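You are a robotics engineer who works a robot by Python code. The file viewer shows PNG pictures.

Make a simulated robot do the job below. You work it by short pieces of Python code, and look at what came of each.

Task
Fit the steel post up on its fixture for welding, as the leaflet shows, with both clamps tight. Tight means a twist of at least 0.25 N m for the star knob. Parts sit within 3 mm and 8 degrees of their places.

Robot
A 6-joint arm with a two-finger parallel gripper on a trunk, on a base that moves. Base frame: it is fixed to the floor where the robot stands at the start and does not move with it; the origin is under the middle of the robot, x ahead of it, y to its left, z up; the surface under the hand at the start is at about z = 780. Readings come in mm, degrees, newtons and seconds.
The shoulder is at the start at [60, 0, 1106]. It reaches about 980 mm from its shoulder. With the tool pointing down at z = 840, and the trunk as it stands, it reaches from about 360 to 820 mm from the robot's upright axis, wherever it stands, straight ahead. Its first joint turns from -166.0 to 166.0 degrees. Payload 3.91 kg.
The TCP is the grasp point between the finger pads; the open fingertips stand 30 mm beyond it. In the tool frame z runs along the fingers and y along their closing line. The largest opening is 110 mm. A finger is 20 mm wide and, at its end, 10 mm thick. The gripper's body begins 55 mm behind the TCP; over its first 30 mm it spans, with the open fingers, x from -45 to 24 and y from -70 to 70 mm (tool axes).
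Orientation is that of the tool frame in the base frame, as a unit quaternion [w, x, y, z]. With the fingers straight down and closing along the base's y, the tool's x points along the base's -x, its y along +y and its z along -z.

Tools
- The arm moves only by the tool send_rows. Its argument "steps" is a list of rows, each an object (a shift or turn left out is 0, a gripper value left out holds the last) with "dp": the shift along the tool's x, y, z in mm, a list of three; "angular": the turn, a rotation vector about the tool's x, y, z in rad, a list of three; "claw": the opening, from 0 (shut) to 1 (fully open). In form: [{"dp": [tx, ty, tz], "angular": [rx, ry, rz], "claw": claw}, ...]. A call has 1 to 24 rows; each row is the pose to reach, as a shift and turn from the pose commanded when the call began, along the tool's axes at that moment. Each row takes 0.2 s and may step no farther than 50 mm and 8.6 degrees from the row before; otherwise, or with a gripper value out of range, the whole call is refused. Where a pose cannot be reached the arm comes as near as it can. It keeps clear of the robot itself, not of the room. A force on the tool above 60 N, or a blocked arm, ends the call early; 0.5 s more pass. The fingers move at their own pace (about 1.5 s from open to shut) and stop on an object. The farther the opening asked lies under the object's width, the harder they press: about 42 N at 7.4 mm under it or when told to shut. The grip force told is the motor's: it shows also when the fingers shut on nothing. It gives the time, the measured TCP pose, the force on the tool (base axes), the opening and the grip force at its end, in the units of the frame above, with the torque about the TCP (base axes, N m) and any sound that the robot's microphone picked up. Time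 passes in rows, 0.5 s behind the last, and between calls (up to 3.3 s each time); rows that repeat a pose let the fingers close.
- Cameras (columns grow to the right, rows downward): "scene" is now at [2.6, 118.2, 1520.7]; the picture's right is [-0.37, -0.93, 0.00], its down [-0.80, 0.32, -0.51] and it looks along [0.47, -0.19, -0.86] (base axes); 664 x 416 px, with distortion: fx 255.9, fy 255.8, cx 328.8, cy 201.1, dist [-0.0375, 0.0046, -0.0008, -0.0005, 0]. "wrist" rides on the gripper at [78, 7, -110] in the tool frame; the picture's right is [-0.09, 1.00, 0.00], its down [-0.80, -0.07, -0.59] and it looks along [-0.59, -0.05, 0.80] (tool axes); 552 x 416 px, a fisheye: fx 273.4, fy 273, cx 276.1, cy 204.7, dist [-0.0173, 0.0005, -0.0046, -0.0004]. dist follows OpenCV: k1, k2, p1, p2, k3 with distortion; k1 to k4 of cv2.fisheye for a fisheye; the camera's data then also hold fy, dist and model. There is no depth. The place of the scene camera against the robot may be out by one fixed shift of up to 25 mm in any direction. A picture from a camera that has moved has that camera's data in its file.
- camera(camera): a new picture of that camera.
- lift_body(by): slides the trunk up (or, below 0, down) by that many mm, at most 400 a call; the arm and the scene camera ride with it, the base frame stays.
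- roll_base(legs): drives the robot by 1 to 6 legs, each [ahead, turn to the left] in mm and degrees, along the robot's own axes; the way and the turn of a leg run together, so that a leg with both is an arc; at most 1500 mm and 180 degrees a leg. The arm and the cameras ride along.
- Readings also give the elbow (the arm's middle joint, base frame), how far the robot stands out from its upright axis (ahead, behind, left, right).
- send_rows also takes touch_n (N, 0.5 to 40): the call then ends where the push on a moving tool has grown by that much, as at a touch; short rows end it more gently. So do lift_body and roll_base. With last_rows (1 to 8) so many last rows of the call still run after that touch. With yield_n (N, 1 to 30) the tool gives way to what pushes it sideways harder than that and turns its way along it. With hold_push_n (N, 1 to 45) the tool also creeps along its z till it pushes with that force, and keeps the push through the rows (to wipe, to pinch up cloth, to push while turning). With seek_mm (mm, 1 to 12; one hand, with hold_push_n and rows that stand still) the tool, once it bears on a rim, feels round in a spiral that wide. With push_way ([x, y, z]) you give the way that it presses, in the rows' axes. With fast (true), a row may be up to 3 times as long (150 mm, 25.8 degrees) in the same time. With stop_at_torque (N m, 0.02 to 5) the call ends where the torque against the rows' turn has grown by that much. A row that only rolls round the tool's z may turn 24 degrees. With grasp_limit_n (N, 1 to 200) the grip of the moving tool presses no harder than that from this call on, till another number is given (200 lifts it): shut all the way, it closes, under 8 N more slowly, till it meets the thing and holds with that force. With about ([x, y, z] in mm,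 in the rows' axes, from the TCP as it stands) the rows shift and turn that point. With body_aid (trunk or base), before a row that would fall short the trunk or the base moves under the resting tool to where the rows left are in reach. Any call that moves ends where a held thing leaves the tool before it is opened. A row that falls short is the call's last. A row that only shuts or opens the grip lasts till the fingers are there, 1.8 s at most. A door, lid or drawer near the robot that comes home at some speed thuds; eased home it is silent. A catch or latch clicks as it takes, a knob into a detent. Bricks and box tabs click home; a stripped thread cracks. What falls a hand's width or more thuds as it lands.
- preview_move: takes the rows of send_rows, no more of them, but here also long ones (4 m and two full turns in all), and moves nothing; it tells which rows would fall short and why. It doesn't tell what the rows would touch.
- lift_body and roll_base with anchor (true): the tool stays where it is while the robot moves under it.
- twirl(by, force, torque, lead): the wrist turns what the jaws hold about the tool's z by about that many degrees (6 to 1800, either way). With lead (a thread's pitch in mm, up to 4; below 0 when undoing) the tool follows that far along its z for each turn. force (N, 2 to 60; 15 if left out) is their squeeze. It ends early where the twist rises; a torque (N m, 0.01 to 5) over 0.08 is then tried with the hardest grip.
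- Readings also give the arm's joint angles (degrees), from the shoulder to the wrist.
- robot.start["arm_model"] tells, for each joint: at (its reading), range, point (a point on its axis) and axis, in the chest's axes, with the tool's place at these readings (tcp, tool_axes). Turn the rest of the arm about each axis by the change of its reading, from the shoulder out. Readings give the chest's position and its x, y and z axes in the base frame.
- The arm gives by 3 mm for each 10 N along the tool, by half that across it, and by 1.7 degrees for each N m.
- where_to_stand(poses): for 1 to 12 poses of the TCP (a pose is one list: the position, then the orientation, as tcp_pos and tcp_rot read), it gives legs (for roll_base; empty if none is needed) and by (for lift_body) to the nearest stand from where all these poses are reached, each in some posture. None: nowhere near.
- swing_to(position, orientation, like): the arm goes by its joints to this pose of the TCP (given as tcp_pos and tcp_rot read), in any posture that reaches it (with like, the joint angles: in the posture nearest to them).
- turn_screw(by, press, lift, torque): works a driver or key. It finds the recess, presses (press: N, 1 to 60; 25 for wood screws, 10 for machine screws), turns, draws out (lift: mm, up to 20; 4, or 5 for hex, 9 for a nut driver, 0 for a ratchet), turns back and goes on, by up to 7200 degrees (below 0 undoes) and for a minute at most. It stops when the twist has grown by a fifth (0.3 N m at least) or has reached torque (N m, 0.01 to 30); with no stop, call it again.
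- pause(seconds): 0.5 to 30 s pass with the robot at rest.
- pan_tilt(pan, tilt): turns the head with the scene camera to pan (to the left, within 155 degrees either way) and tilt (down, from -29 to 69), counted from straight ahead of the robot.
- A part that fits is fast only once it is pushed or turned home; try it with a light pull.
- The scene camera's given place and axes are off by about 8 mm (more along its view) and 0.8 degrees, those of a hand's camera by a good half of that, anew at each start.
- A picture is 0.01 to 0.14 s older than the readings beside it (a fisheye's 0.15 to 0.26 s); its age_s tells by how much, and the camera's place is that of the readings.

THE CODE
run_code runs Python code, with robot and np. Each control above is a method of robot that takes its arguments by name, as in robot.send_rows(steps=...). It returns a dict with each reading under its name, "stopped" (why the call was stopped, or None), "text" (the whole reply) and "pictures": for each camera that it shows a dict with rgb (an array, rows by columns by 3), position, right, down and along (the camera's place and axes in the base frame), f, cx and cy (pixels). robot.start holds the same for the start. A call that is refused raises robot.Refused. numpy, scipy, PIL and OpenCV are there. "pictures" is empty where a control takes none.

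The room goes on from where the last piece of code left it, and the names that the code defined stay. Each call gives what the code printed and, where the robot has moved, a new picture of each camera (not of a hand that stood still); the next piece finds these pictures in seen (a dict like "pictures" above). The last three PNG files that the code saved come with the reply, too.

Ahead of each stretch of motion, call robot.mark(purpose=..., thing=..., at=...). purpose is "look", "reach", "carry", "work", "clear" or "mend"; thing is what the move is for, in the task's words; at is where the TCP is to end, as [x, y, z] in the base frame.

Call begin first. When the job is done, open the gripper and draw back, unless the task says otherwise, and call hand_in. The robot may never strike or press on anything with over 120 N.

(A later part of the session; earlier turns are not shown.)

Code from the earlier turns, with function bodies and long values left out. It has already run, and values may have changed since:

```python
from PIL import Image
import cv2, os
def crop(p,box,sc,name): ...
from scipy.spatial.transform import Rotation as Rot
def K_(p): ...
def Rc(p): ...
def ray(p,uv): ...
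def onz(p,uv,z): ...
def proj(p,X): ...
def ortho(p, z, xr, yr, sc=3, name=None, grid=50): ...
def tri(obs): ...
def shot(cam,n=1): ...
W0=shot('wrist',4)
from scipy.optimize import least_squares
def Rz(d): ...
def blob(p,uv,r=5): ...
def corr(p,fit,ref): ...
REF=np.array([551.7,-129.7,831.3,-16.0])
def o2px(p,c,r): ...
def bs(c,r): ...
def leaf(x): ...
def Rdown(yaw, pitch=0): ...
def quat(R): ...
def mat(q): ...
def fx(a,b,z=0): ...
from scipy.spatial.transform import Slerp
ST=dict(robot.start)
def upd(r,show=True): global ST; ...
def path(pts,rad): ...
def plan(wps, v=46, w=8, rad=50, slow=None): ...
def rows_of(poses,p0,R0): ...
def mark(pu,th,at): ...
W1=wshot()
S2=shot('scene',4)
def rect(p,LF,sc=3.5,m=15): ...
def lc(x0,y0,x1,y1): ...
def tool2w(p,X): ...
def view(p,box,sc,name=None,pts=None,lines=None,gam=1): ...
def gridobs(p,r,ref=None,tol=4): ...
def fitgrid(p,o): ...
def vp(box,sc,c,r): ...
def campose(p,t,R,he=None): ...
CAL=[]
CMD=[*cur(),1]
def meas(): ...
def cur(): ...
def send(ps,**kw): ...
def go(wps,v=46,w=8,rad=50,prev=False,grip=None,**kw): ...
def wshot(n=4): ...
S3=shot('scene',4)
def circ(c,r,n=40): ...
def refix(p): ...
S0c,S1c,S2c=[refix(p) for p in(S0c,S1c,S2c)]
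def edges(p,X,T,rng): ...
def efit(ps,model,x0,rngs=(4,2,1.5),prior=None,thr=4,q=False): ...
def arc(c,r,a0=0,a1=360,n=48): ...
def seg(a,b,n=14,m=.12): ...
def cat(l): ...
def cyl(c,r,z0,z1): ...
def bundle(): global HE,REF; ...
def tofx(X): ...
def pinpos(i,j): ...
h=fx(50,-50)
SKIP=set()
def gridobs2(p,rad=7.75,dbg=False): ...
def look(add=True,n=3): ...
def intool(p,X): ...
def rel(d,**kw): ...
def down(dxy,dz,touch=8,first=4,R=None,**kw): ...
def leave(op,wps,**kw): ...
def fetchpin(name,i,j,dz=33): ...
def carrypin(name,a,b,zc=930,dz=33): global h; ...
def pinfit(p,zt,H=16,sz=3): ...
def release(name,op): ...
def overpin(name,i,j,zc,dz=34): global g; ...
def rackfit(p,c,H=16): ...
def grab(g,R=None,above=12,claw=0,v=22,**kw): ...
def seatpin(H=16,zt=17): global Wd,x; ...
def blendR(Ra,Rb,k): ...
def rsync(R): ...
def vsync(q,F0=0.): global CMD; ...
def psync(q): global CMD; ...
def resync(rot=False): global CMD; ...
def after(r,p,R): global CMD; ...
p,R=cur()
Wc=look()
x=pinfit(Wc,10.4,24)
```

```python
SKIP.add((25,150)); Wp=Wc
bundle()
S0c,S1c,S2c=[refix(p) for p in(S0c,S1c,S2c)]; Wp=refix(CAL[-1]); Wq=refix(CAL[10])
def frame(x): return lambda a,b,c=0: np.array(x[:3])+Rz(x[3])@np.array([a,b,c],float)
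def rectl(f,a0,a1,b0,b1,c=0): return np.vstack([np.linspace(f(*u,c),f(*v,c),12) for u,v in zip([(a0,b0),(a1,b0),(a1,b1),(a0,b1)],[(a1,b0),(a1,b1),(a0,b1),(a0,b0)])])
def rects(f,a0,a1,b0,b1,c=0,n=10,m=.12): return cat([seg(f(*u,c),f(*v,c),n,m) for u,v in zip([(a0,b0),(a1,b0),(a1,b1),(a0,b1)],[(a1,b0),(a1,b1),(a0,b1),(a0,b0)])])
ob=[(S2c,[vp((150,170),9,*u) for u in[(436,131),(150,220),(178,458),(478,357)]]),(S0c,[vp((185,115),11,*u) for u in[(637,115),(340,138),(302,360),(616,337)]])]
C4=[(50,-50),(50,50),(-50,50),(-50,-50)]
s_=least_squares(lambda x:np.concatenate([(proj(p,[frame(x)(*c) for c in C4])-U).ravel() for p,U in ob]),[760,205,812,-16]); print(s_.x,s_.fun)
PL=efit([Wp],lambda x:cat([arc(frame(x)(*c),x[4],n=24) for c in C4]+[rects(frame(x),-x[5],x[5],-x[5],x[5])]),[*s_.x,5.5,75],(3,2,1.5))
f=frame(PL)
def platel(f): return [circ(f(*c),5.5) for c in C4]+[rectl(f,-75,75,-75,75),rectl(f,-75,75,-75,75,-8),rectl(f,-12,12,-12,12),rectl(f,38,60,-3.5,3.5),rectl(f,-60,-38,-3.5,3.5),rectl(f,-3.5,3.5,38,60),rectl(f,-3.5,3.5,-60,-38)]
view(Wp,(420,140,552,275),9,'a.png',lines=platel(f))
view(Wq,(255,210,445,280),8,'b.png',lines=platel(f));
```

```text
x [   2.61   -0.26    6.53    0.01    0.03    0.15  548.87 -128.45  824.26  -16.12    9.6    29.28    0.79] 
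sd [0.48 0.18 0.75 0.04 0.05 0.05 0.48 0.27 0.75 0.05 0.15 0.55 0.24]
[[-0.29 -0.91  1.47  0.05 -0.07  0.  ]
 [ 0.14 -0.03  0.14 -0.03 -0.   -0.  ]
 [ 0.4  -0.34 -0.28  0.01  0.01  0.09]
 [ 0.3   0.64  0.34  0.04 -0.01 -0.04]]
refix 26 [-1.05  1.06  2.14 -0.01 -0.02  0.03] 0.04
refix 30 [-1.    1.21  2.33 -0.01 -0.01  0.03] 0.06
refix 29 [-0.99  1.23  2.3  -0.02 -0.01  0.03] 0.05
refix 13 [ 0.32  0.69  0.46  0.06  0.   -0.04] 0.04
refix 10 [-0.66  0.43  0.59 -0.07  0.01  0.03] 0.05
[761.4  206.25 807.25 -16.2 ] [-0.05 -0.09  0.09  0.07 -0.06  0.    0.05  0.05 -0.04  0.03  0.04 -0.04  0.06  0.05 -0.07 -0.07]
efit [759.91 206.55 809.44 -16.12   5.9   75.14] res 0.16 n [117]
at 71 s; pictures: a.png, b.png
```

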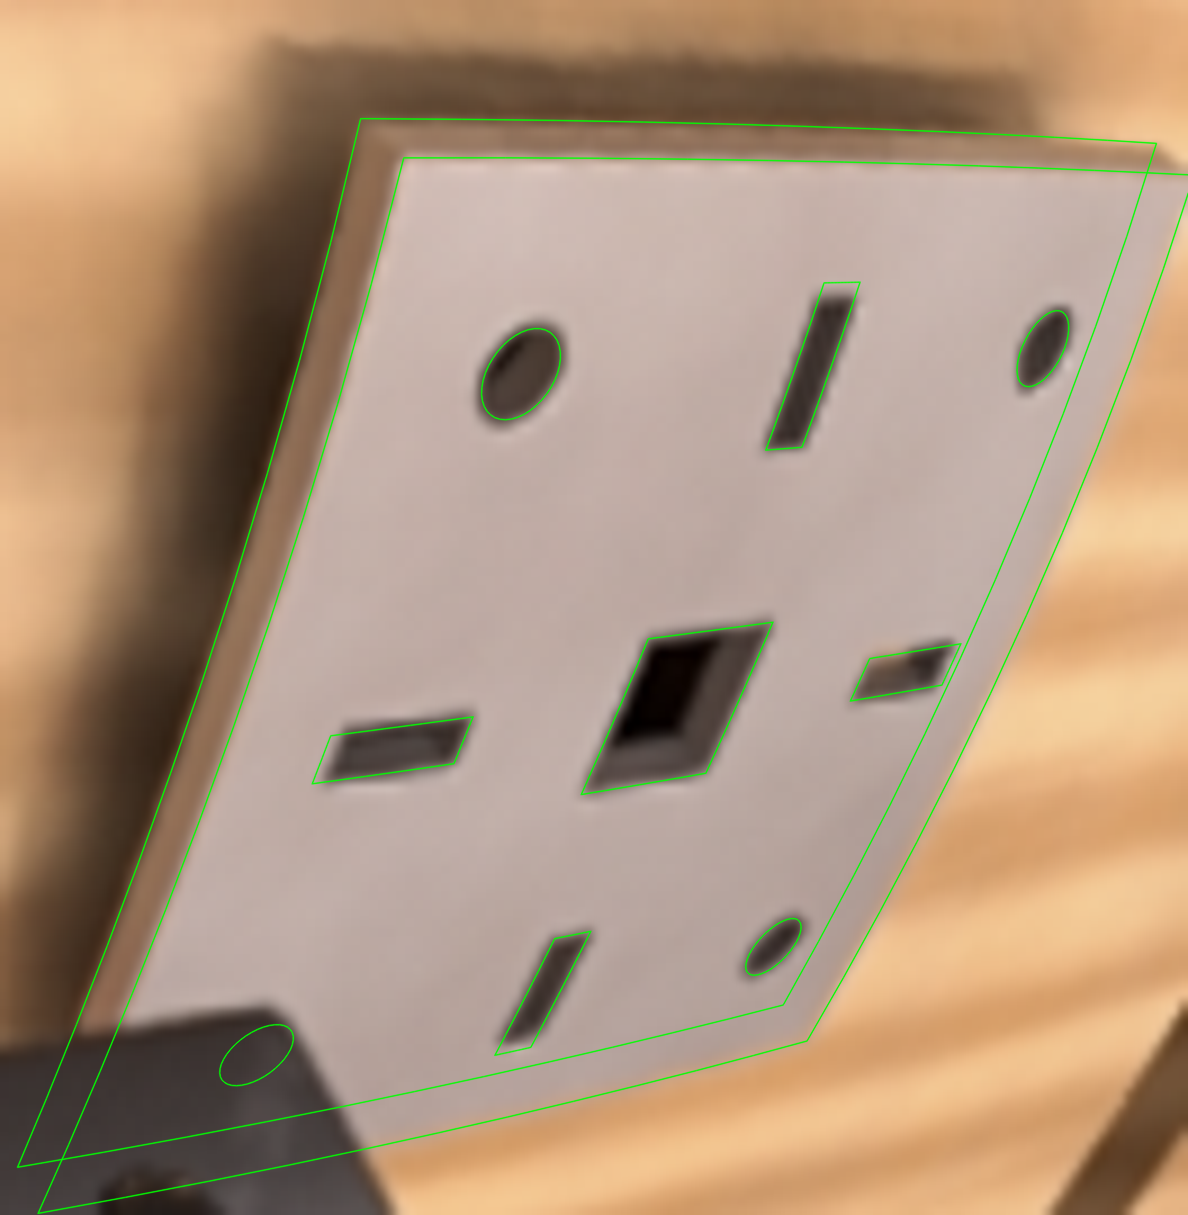

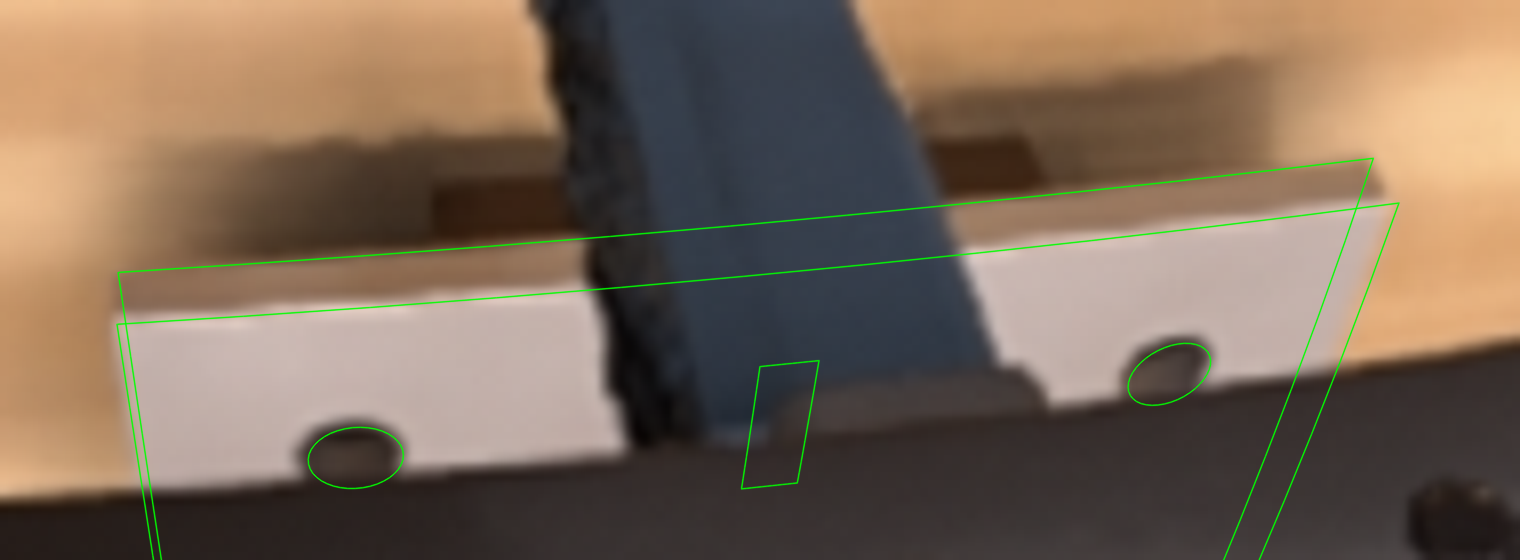

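```python
YAW=REF[3]
release('blue pin 2',38)
PL=np.array([760.4,206.4,808.5,-16.12]); g=frame(PL)(0,-43.5,17)
mark('reach','base plate',g); p,R=cur()
go([([p[0],p[1],905],None,38),([p[0]+10,p[1]+12,925],None,38),([g[0],g[1],915],Rdown(PL[3]),76),([g[0],g[1],850],None,76)],rad=35)
```

```text
t 72.0 pos [612.5, 8.7, 859.1] ypr [-15.98  -0.1    0.13] F [-0.1, 1.4, 0.4] M [-0.01, -0.01, 0.02] w 38.2 g 0.0 stop None
    ['mean force: [-0.21, 0.04, 0.04]', "joints allow a turn about the tool's z of: [150.0, -190.0]"]
    meas-cmd [-0.57  0.58  3.58] [ 0.05 -0.07  0.1 ]
refix 11 [ 0.2   1.    0.03  0.04 -0.04  0.01] 0.03
vis tcp [612.7    9.7  859.13] fx [ 22.97 150.44  34.87] ypr [-16.02  -0.13   0.11] cmd [612.67   8.53 858.03]
t 74.1 pos [751.7, 166.8, 847.1] ypr [-15.98  -0.02  -0.11] F [0.0, -0.1, -0.2] M [-0.03, -0.03, -0.05] w 75.9 g 0.0 stop None
    ["joints allow a turn about the tool's z of: [130.0, -200.0]"]
    meas-cmd [ 3.38  2.19 -2.9 ] [-0.11  0.02  0.14]
at 74 s; pictures: scene, wrist
```

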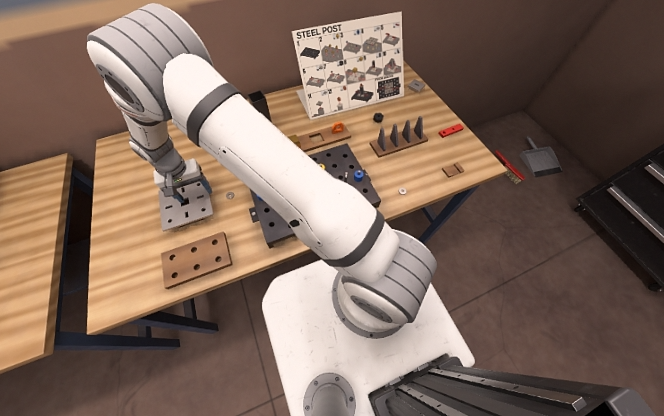

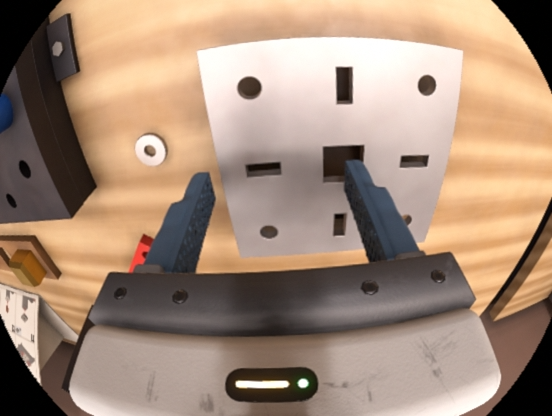

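```python
Wc=look()
def frame6(x): 
    M=Rz(x[3])@Rot.from_rotvec(np.radians([x[4],x[5],0])).as_matrix()
    return lambda a,b,c=0: np.array(x[:3])+M@np.array([a,b,c],float)
def arcf(f,a,b,c,r,a0=0,a1=345,n=24):
    t=np.radians(np.linspace(a0,a1,n)); o=f(0,0,0); M=np.array([f(1,0,0)-o,f(0,1,0)-o])
    return f(a,b,c)+r*np.c_[np.cos(t),np.sin(t)]@M, np.c_[-np.sin(t),np.cos(t)]@M
def handmask(p,mg=2):
    m=np.zeros((416,552),np.uint8); w=p['w']/2
    for s in(1,-1):
        for (t,z0,z1) in((11,5,30),(17,-55,8)):
            X=[(x,s*(w+y),z) for x in(-10.5,10.5) for y in(0,t) for z in np.linspace(z0,z1,5)]
            cv2.fillConvexPoly(m,cv2.convexHull(np.round(proj(p,tool2w(p,X))).astype(np.int32)),1)
    cv2.fillPoly(m,[np.array([(108,270),(300,268),(462,249),(480,300),(505,416),(65,416),(88,300)],np.int32)],1)
    yy,xx=np.mgrid[:416,:552]; m[np.hypot(xx-276,yy-205)>288]=1; m[:2]=1;m[:,:2]=1;m[:,-2:]=1;m[-1]=1
    return cv2.dilate(m,np.ones((2*mg+1,2*mg+1),np.uint8))
def vfit(p,model,x0,rngs=(5,3,1.5,1.5),**kw):
    m=handmask(p); u=np.round(proj(p,model(np.array(x0,float))[0])).astype(int); k=m[np.clip(u[:,1],0,415),np.clip(u[:,0],0,551)]==0
    def mm(x): X,T=model(x); return X[k],T[k]
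    return efit(p,mm,x0,rngs,**kw)
SLOTS=[(38,58,-3.5,3.5),(-58,-38,-3.5,3.5),(-3.5,3.5,38,58),(-3.5,3.5,-58,-38)]
def platem(x):
    f=frame6(x); return cat([arcf(f,*c,0,5.9) for c in C4]+[rects(f,-75,75,-75,75,0,24,.04),rects(f,-12,12,-12,12)]+[rects(f,*s,0,4,.25) for s in SLOTS])
def platel(f): return [arcf(f,*c,0,5.9,0,360,30)[0] for c in C4]+[rectl(f,-75,75,-75,75),rectl(f,-12,12,-12,12)]+[rectl(f,*s) for s in SLOTS]
x=vfit(Wc,platem,[*PL,0,0],prior=[9,9,9,9,.1,.1]); f=frame6(x); print(intool(Wc,f(0,0)),f(0,-43.5)-Wc['tcp'])
view(Wc,(150,40,500,280),4,'a.png',lines=platel(f));
```

```text
few holes 2
efit [760.55 205.22 807.85 -16.09   0.48  -0.21] res 0.27 n [236]
[ 2.12 39.5  39.13] [ -3.21  -3.37 -39.62]
at 74 s; pictures: a.png
```

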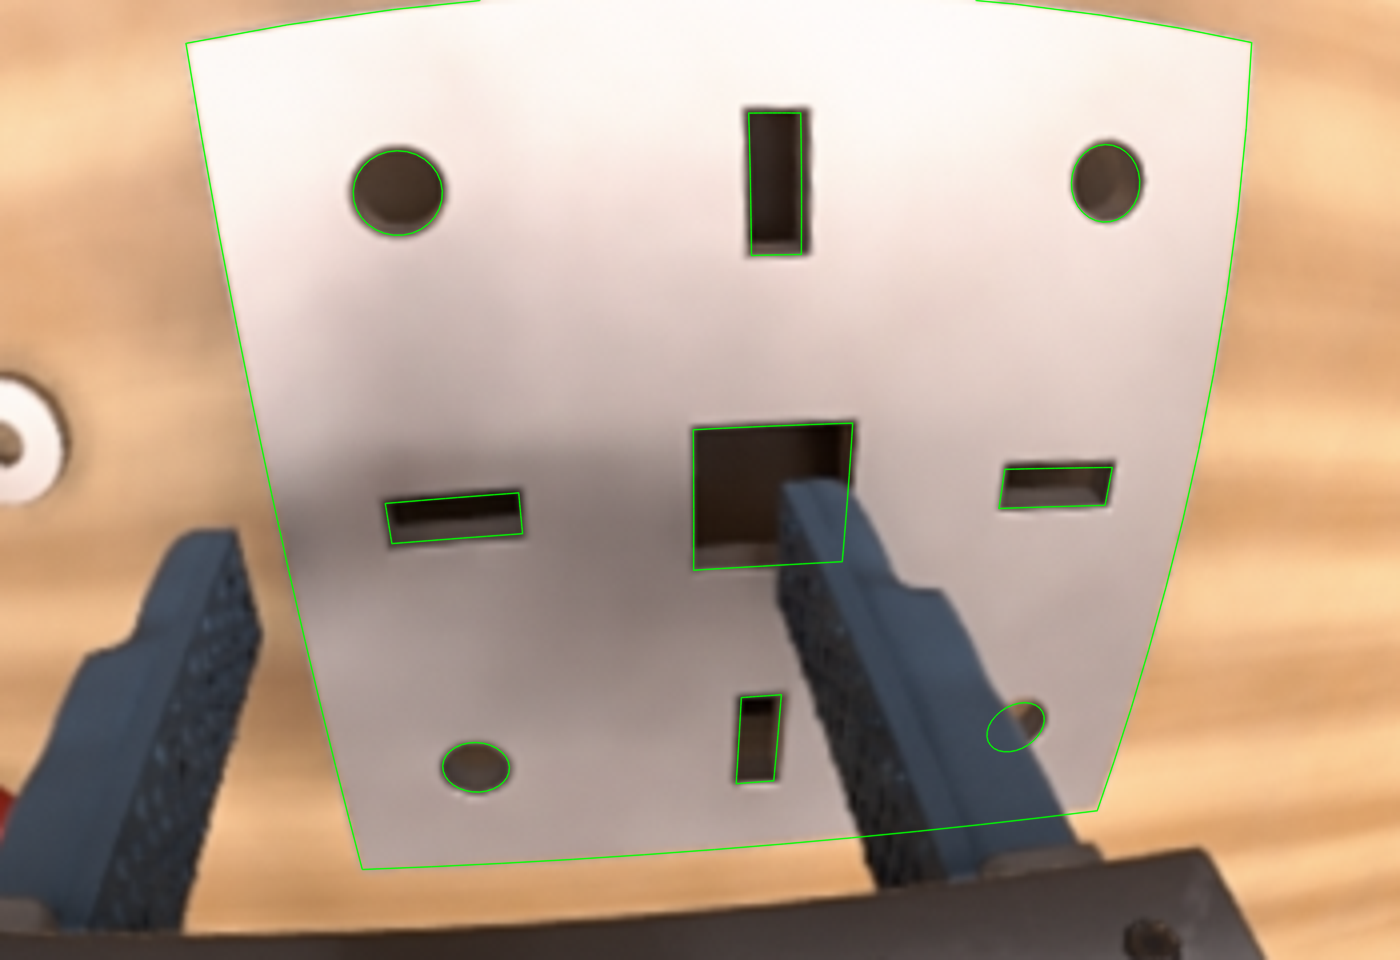

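```python
psync(Wc); d=f(0,-43.5)-Wc['tcp']
down(d[:2],-d[2]-30+14,touch=5,first=2)
Wd=wshot(2); x2=vfit(Wd,platem,x,prior=[9,9,9,9,.1,.1]); print(intool(Wd,frame6(x2)(0,0)))
```

```text
t 75.8 pos [744.8, 161.9, 823.1] ypr [-15.98  -0.02  -0.11] F [0.0, -0.8, -0.3] M [-0.01, 0.02, 0.0] w 75.9 g 0.1 stop None
    ["joints allow a turn about the tool's z of: [130.0, -200.0]"]
    meas-cmd [-3.69 -1.53 -0.38] [-0.09  0.01  0.1 ]
efit [759.24 206.63 807.12 -16.01   0.51  -0.18] res 0.25 n [180]
[-1.55 47.01 15.88]
at 76 s; pictures: scene, wrist
```

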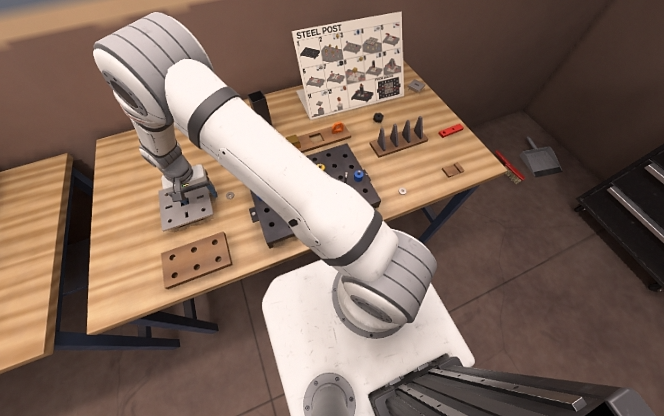

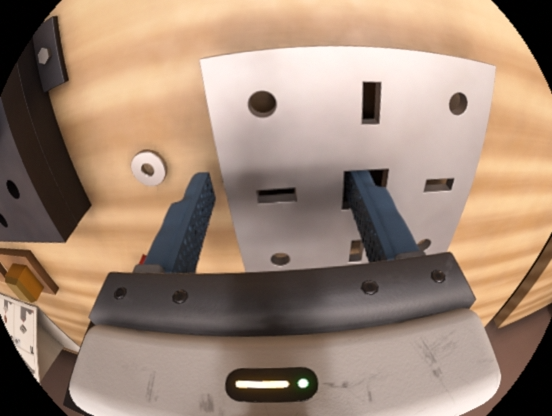

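```python
LOG=[]
_send=send
def send(ps,**kw):
    p0,R0=cur(); r=_send(ps,**kw); LOG.append(dict(p0=p0,R0=R0,ps=ps,kw=kw,r={k:v for k,v in r.items() if k!='pictures'})); return r
p,R=cur(); p1=p+R@[-1.3,3.4,0]
send([(p1,R,None),(p1,R,0)])
Wd=wshot(2); x2=vfit(Wd,platem,x,prior=[9,9,9,9,.1,.1]); print(intool(Wd,frame6(x2)(0,0)))
```

```text
t 77.1 pos [745.9, 164.5, 823.4] ypr [-16.1    0.1   -0.13] F [1.0, 1.9, -0.1] M [-0.34, 0.39, 0.04] w 62.4 g 42.3 stop None
    ["joints allow a turn about the tool's z of: [130.0, -200.0]"]
    meas-cmd [-1.09 -0.31  0.3 ] [-0.05  0.12 -0.04]
efit [759.34 206.28 808.91 -16.1   -0.08  -0.01] res 0.25 n [167]
[-1.33 43.92 14.35]
at 77 s; pictures: scene, wrist
```

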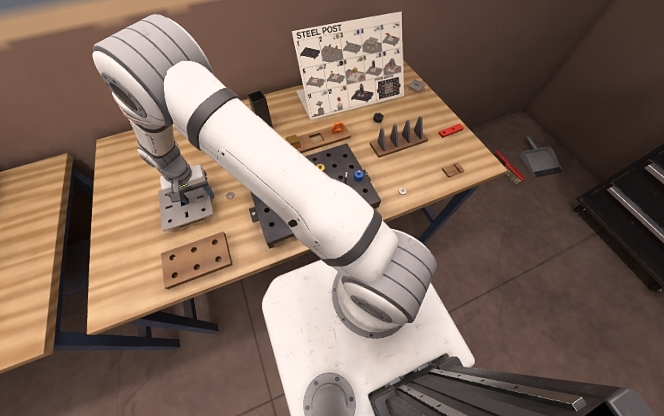

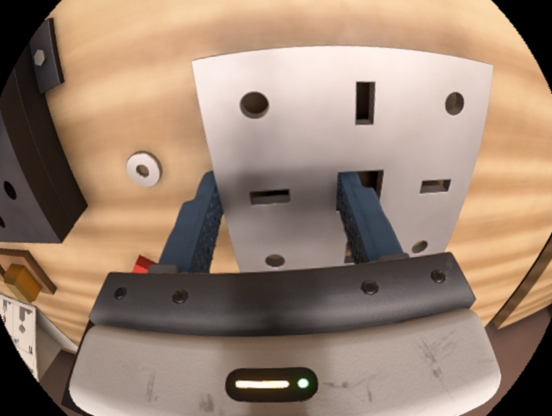

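```python
mark('carry','base plate',fx(0,-43.5,39))
rel([0,0,30],v=12)
Wd=wshot(2); x2=vfit(Wd,platem,[*tool2w(Wd,[-1.3,43.9,14.8]),-16.1,0,0],prior=[9,9,9,9,5,5]); print(intool(Wd,frame6(x2)(0,0)))
view(Wd,(150,30,510,280),3.5,'a.png',lines=platel(frame6(x2)));
```

```text
t 79.2 pos [747.8, 166.5, 853.5] ypr [-15.99   0.16  -0.49] F [0.4, 0.5, -12.5] M [-0.53, 0.17, 0.01] w 62.4 g 41.7 stop None
    ["joints allow a turn about the tool's z of: [130.0, -200.0]"]
    meas-cmd [1.57 1.91 0.19] [-0.36  0.25  0.09]
efit [761.19 208.5  838.76 -16.07  -0.93   0.22] res 0.17 n [163]
[-1.29 44.2  14.32]
at 79 s; pictures: scene, wrist, a.png
```

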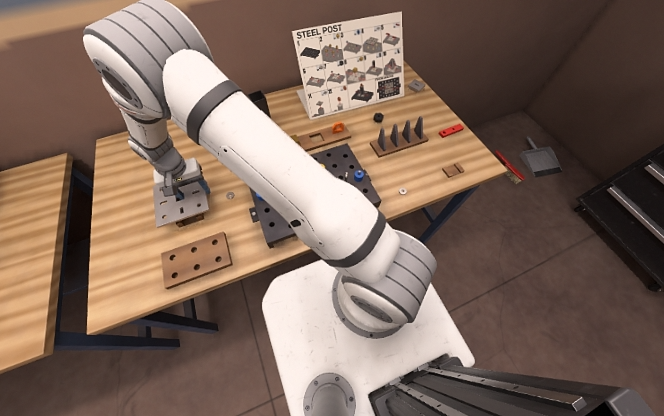

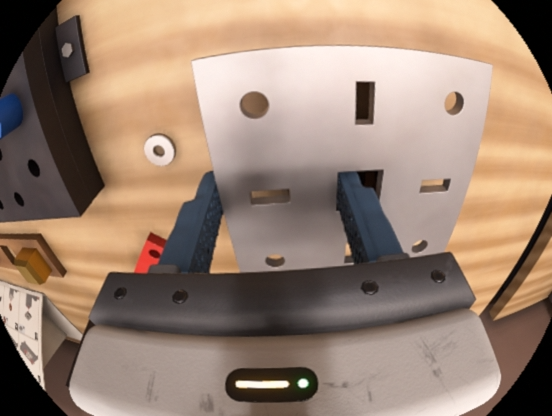

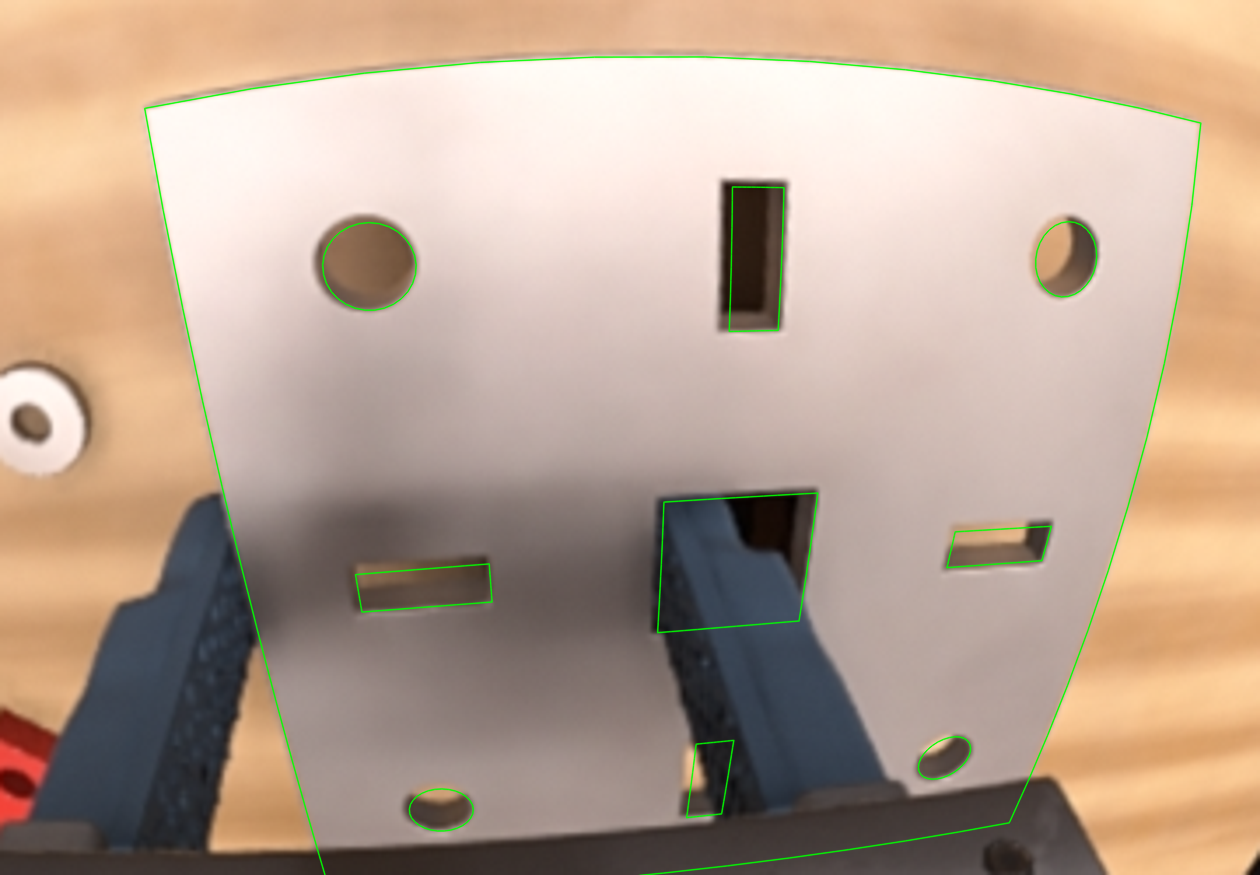

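```python
def platem2(x):
    f=frame6(x); r,c,s0,s1,sw,e=x[6:12]
    SL=[(s0,s1,-sw,sw),(-s1,-s0,-sw,sw),(-sw,sw,s0,s1),(-sw,sw,-s1,-s0)]
    return cat([arcf(f,*q,0,r) for q in C4]+[rects(f,-e,e,-e,e,0,24,.04),rects(f,-c,c,-c,c)]+[rects(f,*s,0,4,.25) for s in SL])
y=vfit(Wd,platem2,[*x2,6.3,12.5,37.7,58.5,4.1,75],(3,2,1.5,1.5),prior=[9,9,9,9,5,5,1,1,1,1,1,1]); PD=y[6:]
platem=lambda x:platem2(np.r_[x,PD])
def platel(f):
    r,c,s0,s1,sw,e=PD; SL=[(s0,s1,-sw,sw),(-s1,-s0,-sw,sw),(-sw,sw,s0,s1),(-sw,sw,-s1,-s0)]
    return [arcf(f,*q,0,r,0,360,30)[0] for q in C4]+[rectl(f,-e,e,-e,e),rectl(f,-c,c,-c,c)]+[rectl(f,*s) for s in SL]
PT=intool(Wd,frame6(y)(0,0)); print(PT)
def plan(wps,v=46,w=8,rad=50,slow=None):
    p0,R0=cur(); pts=[p0];Rs=[R0];cl=[None]
    for wp in wps:
        pts.append(np.array(wp[0],float)); Rs.append(wp[1] if len(wp)>1 and wp[1] is not None else Rs[-1]); cl.append(wp[2] if len(wp)>2 else None)
    Q,I=path(pts,rad); sl=Slerp(np.arange(len(Rs)),Rot.from_matrix(np.array(Rs))); I=np.clip(I,0,len(Rs)-1); RR=sl(I)
    ds=np.linalg.norm(np.diff(Q,axis=0),axis=1); da=np.degrees((RR[:-1].inv()*RR[1:]).magnitude())
    c=np.maximum(ds/v,da/w)+1e-9; C=np.r_[0,np.cumsum(c)]; m=(C[1:]+C[:-1])/2
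    dec=np.sqrt((C[-1]-m)/1.2+.04) if v<15 else (C[-1]-m)*.55+3/v
    g=np.minimum(1,np.minimum(np.sqrt(m/.8+.08),dec))
    T=np.r_[0,np.cumsum(c/g)]; n=max(1,int(np.ceil(T[-1]))); ts=np.linspace(0,T[-1],n+1)[1:]
    out=[]
    for t in ts:
        i=np.interp(t,T,I); out.append((np.array([np.interp(t,T,Q[:,k]) for k in range(3)]),sl(min(i,len(Rs)-1)).as_matrix(),cl[min(len(cl)-1,int(np.ceil(i-1e-6)))]))
    return out
p,R=cur(); pm,_=meas(); CMD[0]=pm
Rt=Rot.from_rotvec(Rz(YAW)@np.radians([-y[4],-y[5],YAW-y[3]])*.8).as_matrix()@R
t=fx(PT[0],-PT[1],29+6+8+PT[2]); print(t)
go([([pm[0],pm[1],938],),([t[0],t[1],938],Rt),(t,)],v=36,rad=32)
```

```text
efit [760.65 208.1  838.89 -16.06  -0.53  -0.02   6.41  12.46  37.53  58.42   4.4   74.62] res 0.23 n [196]
[-0.88 43.66 14.19]
[ 535.9  -170.15  881.45]
t 83.1 pos [534.8, -172.8, 882.2] ypr [-16.44   0.05   0.34] F [0.9, 0.6, -11.9] M [-0.51, 0.18, -0.01] w 62.4 g 42.0 stop None
    ["joints allow a turn about the tool's z of: [180.0, -160.0]"]
    meas-cmd [-1.1  -2.65  0.75] [-0.01  0.02 -0.32]
at 83 s; pictures: scene, wrist
```

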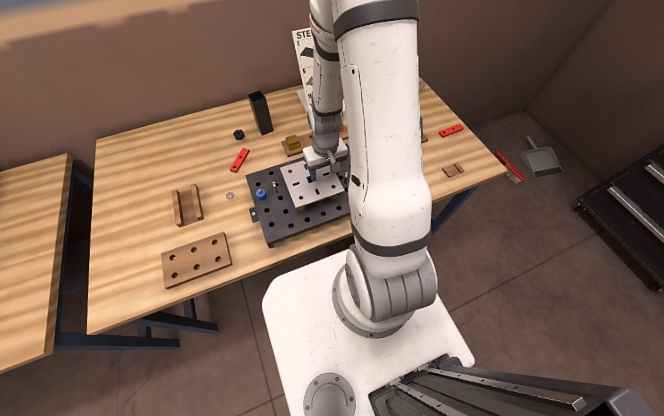

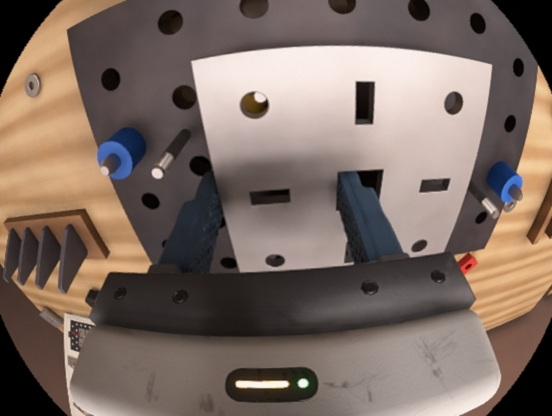

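```python
Wc=look(); print([o[0] for o in Wc['obs']])
def platefit(p):
    x=vfit(p,platem,[*tool2w(p,PT),YAW,0,0],prior=[9,9,9,9,5,5]); print('tool',intool(p,x[:3]),'fx',tofx(x[:3]),'yaw',x[3]-REF[3]); return x
x=platefit(Wc)
view(Wc,(100,10,520,280),3.5,'a.png',lines=platel(frame6(x))+[circ(fx(*c,29),3) for c in C4]);
```

```text
refix 7 [ 0.24 -0.06  1.94  0.02 -0.   -0.03] 0.08
vis tcp [ 535.04 -172.86  884.14] fx [ -0.96 -46.51  59.89] ypr [-16.46   0.03   0.38] cmd [ 535.9  -170.15  881.45]
[(-100, -100), (-100, 100), (-50, -100), (-75, -150), (-25, 150), (25, -150), (75, 150)]
efit [ 548.18 -131.16  870.14  -16.49    0.13    0.03] res 0.24 n [204]
tool [-0.79 43.63 14.29] fx [ 0.09 -2.79 45.88] yaw -0.3682415197350615
at 83 s; pictures: a.png
```

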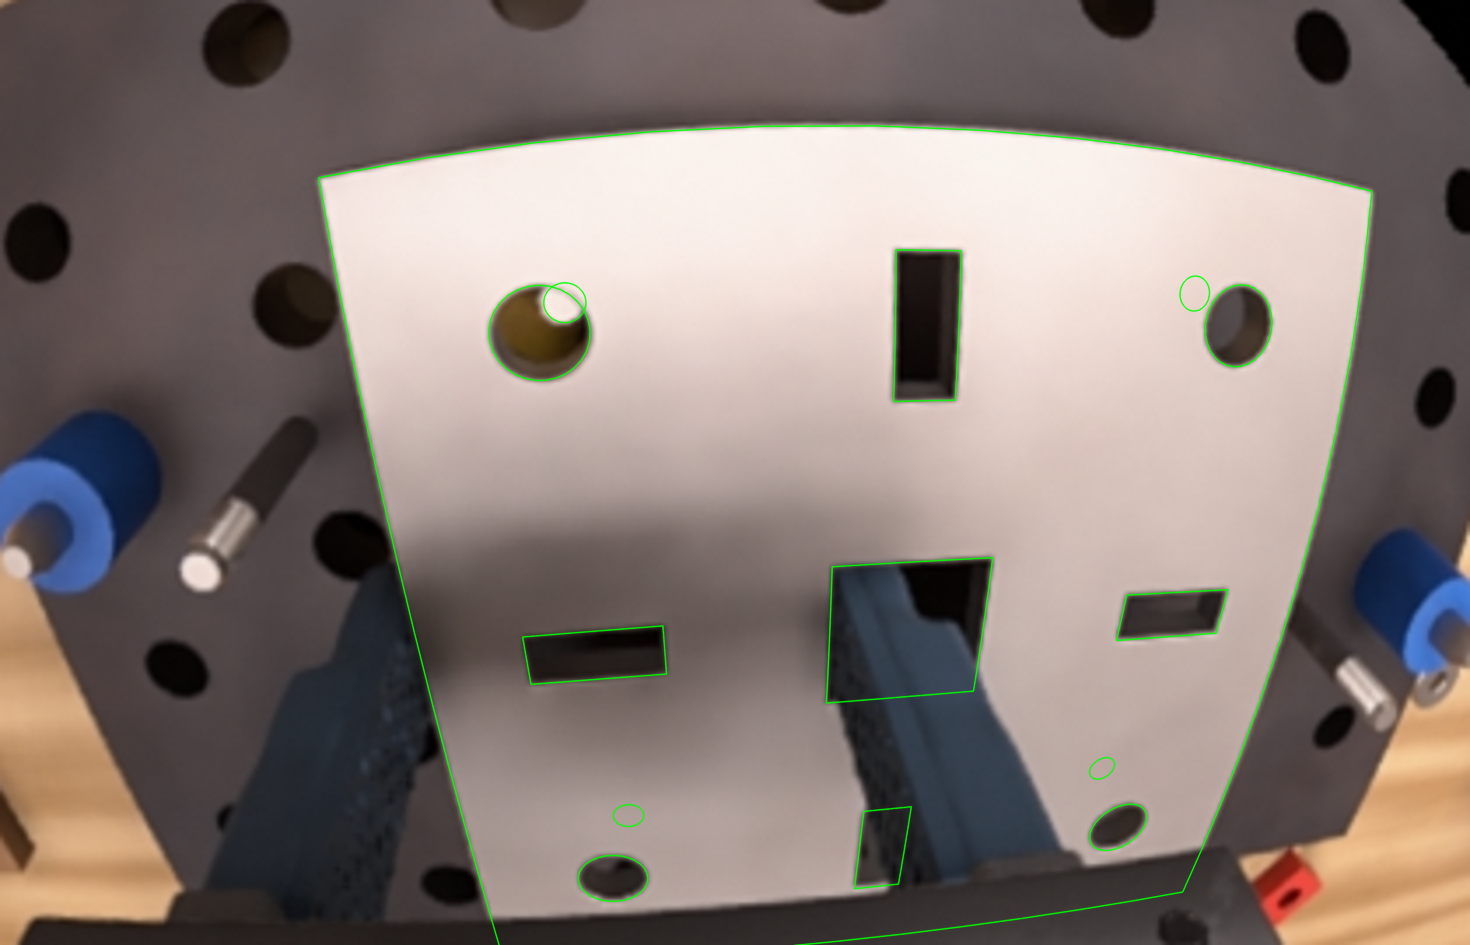

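```python
psync(Wc); d=(fx(0,0)-x[:3])[:2]*.8
down(d,x[2]-fx(0,0,24)[2]+4,touch=13,first=3)
Wd=look(False); x=platefit(Wd)
```

```text
t 85.2 pos [534.7, -170.8, 862.6] ypr [-16.44   0.07   0.45] F [-1.4, -1.7, -6.7] M [-0.26, 0.22, 0.01] w 62.4 g 41.9 stop stopped in row 7: the force on the tool changed by as much as was asked; the commanded pose now lies on the row's line, as far along as the tool got
    ["joints allow a turn about the tool's z of: [180.0, -160.0]", "stopped in row 7: the force on the tool changed by as much as was asked; the commanded pose now lies on the row's line, as far along as the tool got"]
refix 5 [ 0.61  0.5  -0.12  0.02  0.   -0.01] 0.05
vis tcp [ 535.31 -170.3   862.48] fx [ -1.4  -43.97  38.22] ypr [-16.45   0.08   0.46] cmd [ 534.7 -170.8  862.6]
efit [ 548.42 -128.5   848.54  -16.46    0.02    0.09] res 0.23 n [200]
tool [-0.75 43.68 14.29] fx [-0.42 -0.18 24.28] yaw -0.3447873738512719
at 85 s; pictures: scene, wrist
```

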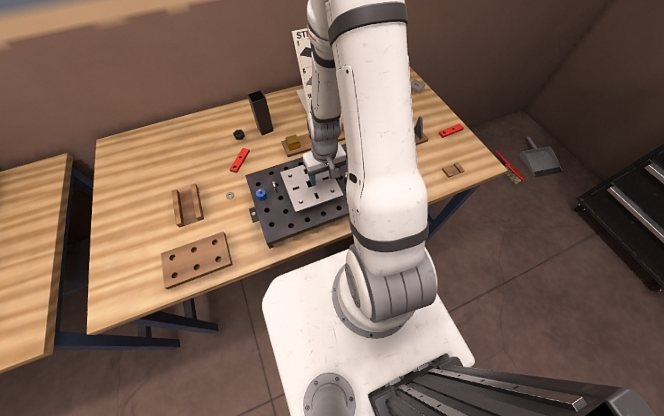

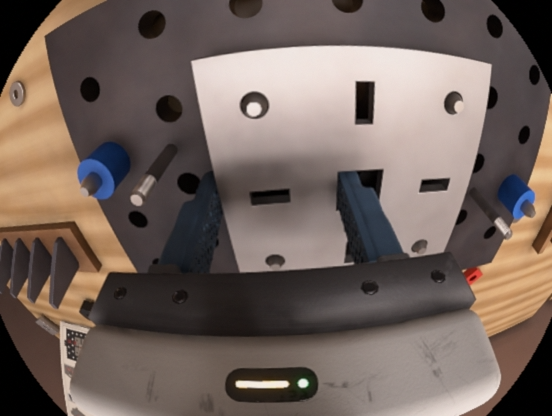

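```python
S3c=refix(corr(S3,S2['fit'],REF)) if len(gridobs(corr(S3,S2['fit'],REF),4))>3 else None
S3c=dict(S2c); S3c['rgb']=S3['rgb']
W0c,W1c=refix(W0),refix(W1)
ZT=REF[2]-42
a=ortho(S2c,ZT+10,(760,960),(-130,70),4,None,20); b=ortho(W1c,ZT+10,(760,960),(-130,70),4,None,20)
Image.fromarray(np.hstack([a,b])).save('a.png')
a=ortho(S3c,ZT+10,(400,520),(-820,-620),4,None,20); b=ortho(W0c,ZT+10,(400,520),(-820,-620),4,None,20)
Image.fromarray(np.hstack([a,b])).save('b.png')
```

```text
refix 4 [ 0.97 -1.15 -1.25  0.01  0.04  0.05] 0.04
refix 20 [ 0.28  0.55 -0.19  0.06 -0.06 -0.01] 0.03
refix 28 [ 0.33  0.46  0.05 -0.06  0.02 -0.11] 0.04
at 85 s; pictures: a.png, b.png
```

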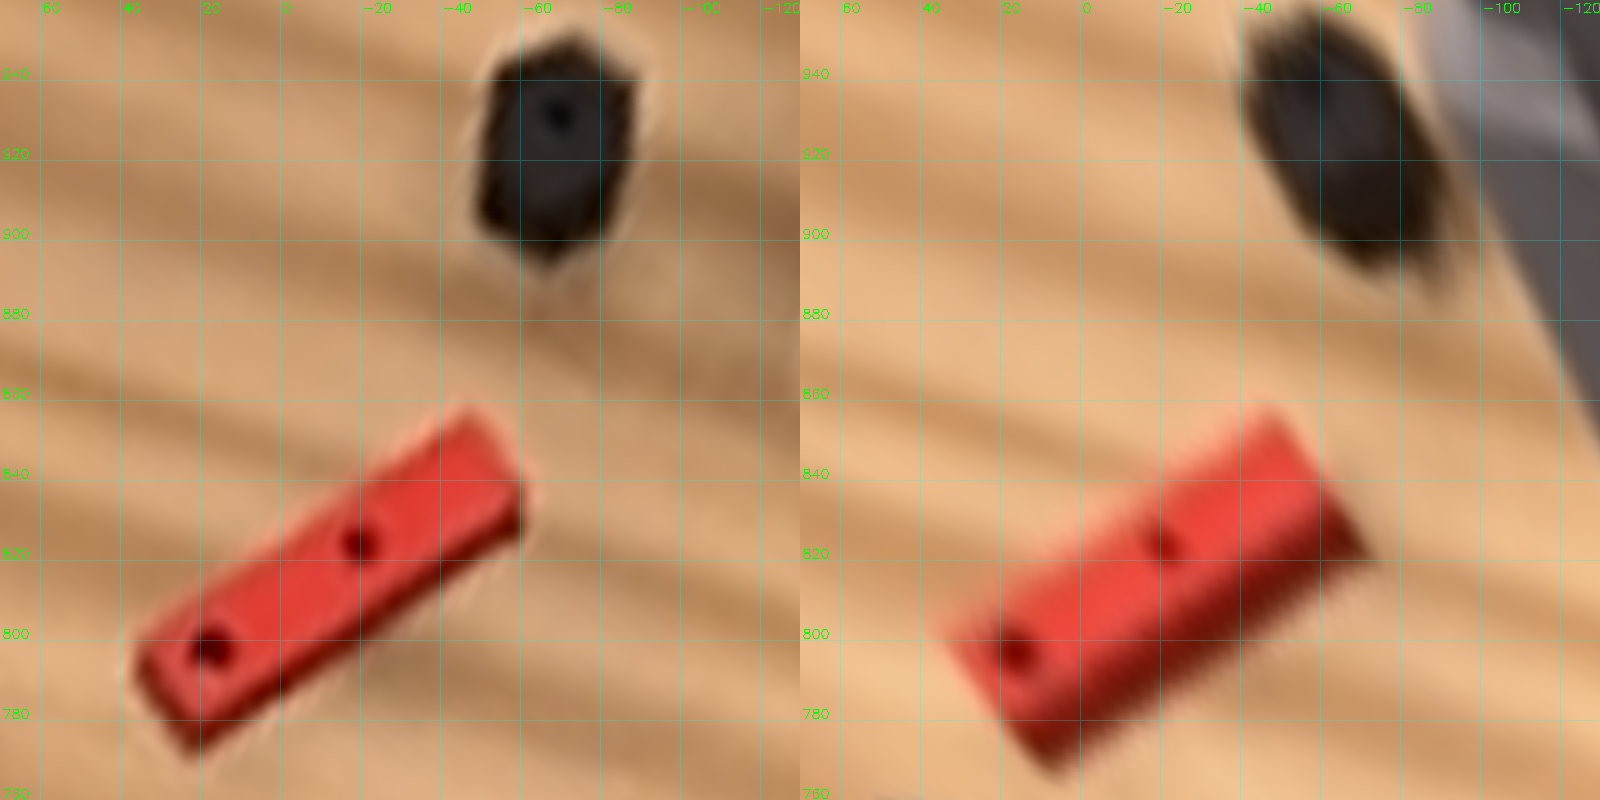

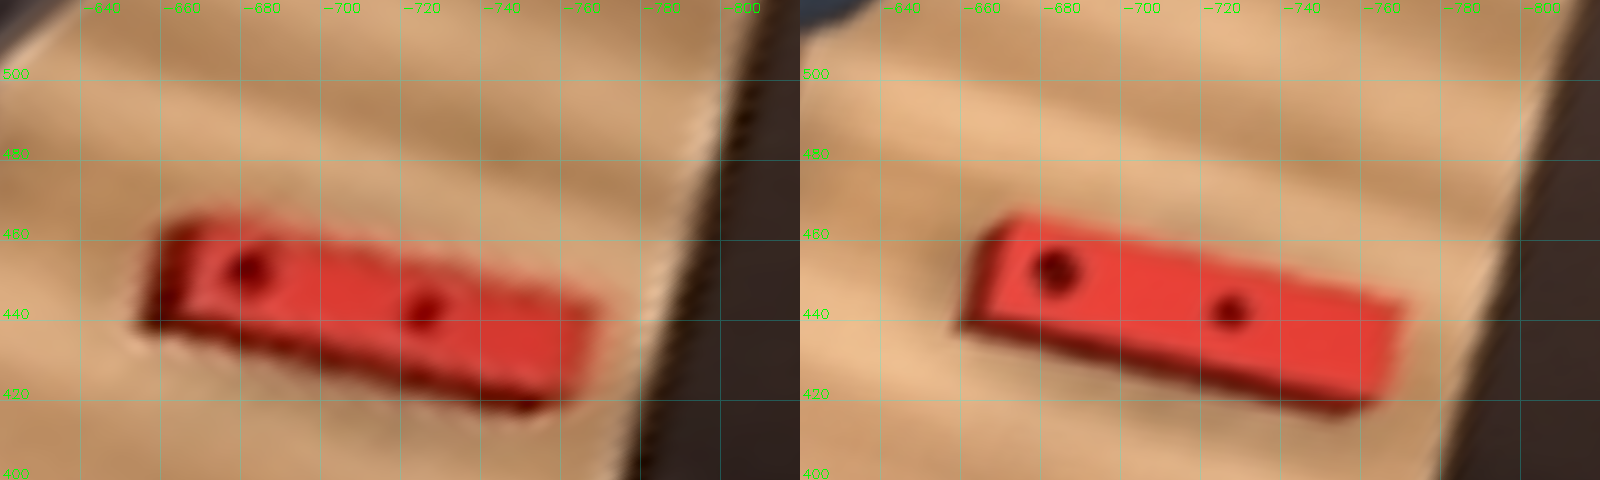

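```python
SKIP|={(a,b) for a in(-50,0,50) for b in(-50,0,50)}
q=release('base plate',73); x=platefit(q)
CL=np.array([823.5,-20,ZT+10,-54.9]); g=frame(CL)(-8,0,23)
mark('reach','left clamp',g); p,R=cur()
go([([p[0],p[1],890],None,73),([p[0],p[1],935],None,73),([g[0],g[1],925],Rdown(CL[3]),45),([g[0],g[1],840],None,45)],rad=45)
```

```text
t 86.6 pos [534.7, -170.3, 862.9] ypr [-16.44   0.07   0.45] F [-0.5, -0.4, -0.1] M [0.02, -0.02, -0.02] w 73.1 g 0.1 stop None
    ['mean force: [0.12, 0.06, -2.63]', "joints allow a turn about the tool's z of: [180.0, -160.0]"]
    meas-cmd [0.  0.5 0.3] [ 0.07 -0.   -0.24]
refix 4 [ 0.19  0.08  0.31 -0.01  0.01 -0.01] 0.06
vis tcp [ 534.89 -170.22  863.21] fx [ -1.83 -44.02  38.95] ypr [-16.44   0.1    0.45] cmd [ 534.7  -170.45  862.81]
efit [ 548.02 -129.01  848.51  -16.41    0.01    0.04] res 0.24 n [203]
tool [-0.95 43.13 15.04] fx [-0.66 -0.78 24.25] yaw -0.29094767694058987
t 89.6 pos [819.7, -11.5, 837.9] ypr [-55.03   0.15  -0.21] F [0.0, 0.4, -0.1] M [0.02, -0.04, -0.02] w 45.3 g 0.1 stop None
    ["joints allow a turn about the tool's z of: [110.0, -230.0]"]
    meas-cmd [ 0.8   1.95 -2.1 ] [ 0.    0.26 -0.13]
at 90 s; pictures: scene, wrist
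```

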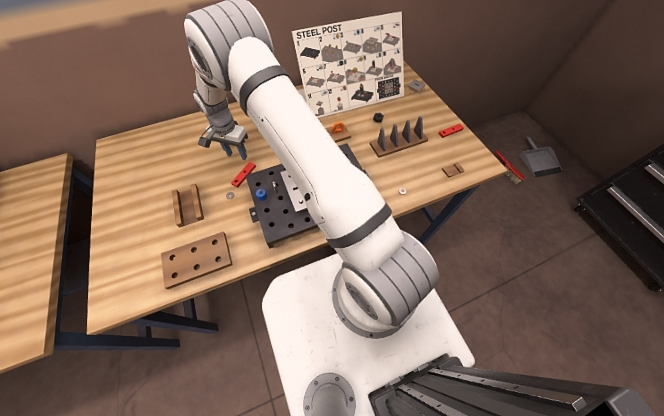

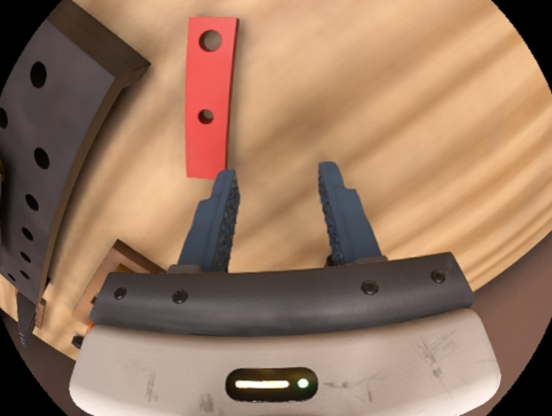

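```python
Wc=look()
def clampm2(x):
    f=frame6(x); r1,r2,a0,a1,w=x[6:11]
    return cat([arcf(f,0,0,0,r1),arcf(f,-45,0,0,r2),rects(f,a0,a1,-w,w,0,16,.06)])
y=vfit(Wc,clampm2,[*CL,0,0,4.6,6.2,-59,42,12.5],(7,4,2,1.5),prior=[9,9,1,9,.02,.02,1,1,2,2,1])
def clampl(f,D): return [arcf(f,0,0,0,D[0],0,360,30)[0],arcf(f,-45,0,0,D[1],0,360,30)[0],rectl(f,D[2],D[3],-D[4],D[4]),rectl(f,D[2],D[3],-D[4],D[4],-10)]
print(intool(Wc,y[:3]))
view(Wc,(190,50,370,240),6,'a.png',lines=clampl(frame6(y),y[6:]));
```

```text
refix 5 [ 0.46  0.33 -0.05  0.03 -0.03  0.02] 0.03
vis tcp [820.16 -11.17 837.85] fx [228.06 187.98  13.59] ypr [-54.99   0.11  -0.22] cmd [819.46 -12.09 838.53]
efit [823.33 -27.57 792.21 -55.79   0.     0.     4.6    5.64 -58.94  35.86  15.68] res 0.0 n [15]
[-15.33  -6.64  45.64]
at 90 s; pictures: a.png
```

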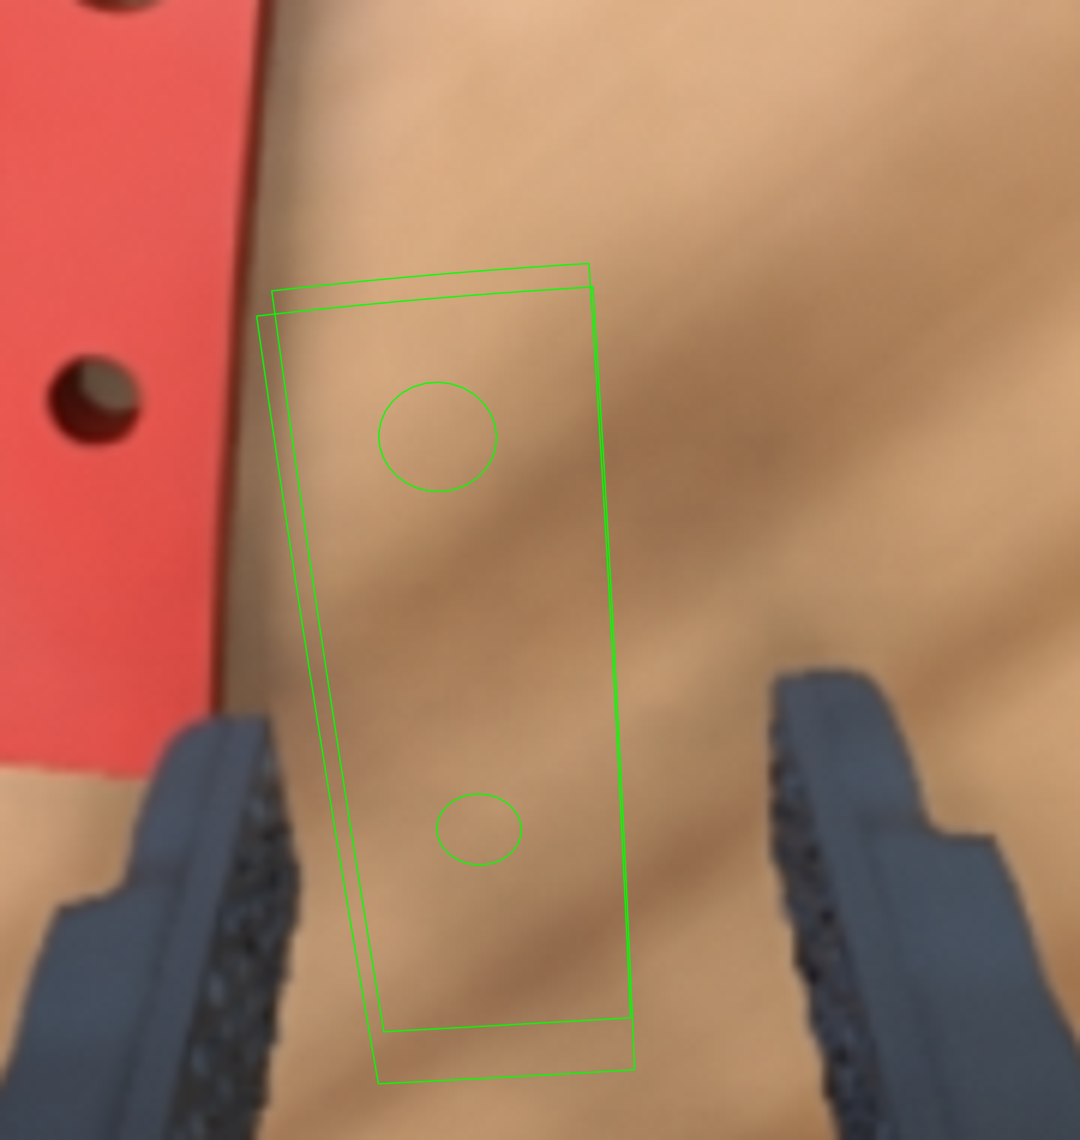

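```python
a,b=onz(Wc,[(205.5,116.5),(210,41)],ZT+10); print(a,b,np.linalg.norm(a-b)); az=np.degrees(np.arctan2(*(a-b)[1::-1]))
y=vfit(Wc,clampm2,[*a,az,0,0,4.6,6.2,-59,42,12.5],(3,2,1.5),prior=[9,9,1,9,.02,.02,1,1,2,2,1]); print(tofx(y[:3]))
view(Wc,(130,0,290,200),5,'a.png',lines=clampl(frame6(y),y[6:]));
Sn=dict(S2c); Sn['rgb']=shot('scene',3)['rgb']; view(Sn,(150,60,480,300),4,'b.png');
```

```text
[766.97  -2.59 792.26] [750.18  38.59 792.26] 44.4746970012483
efit [766.71  -3.02 791.11 -67.82  -0.    -0.     4.7    6.46 -59.01  43.1   12.97] res 0.04 n [105]
[174.45 180.97 -33.15]
at 90 s; pictures: a.png, b.png
```

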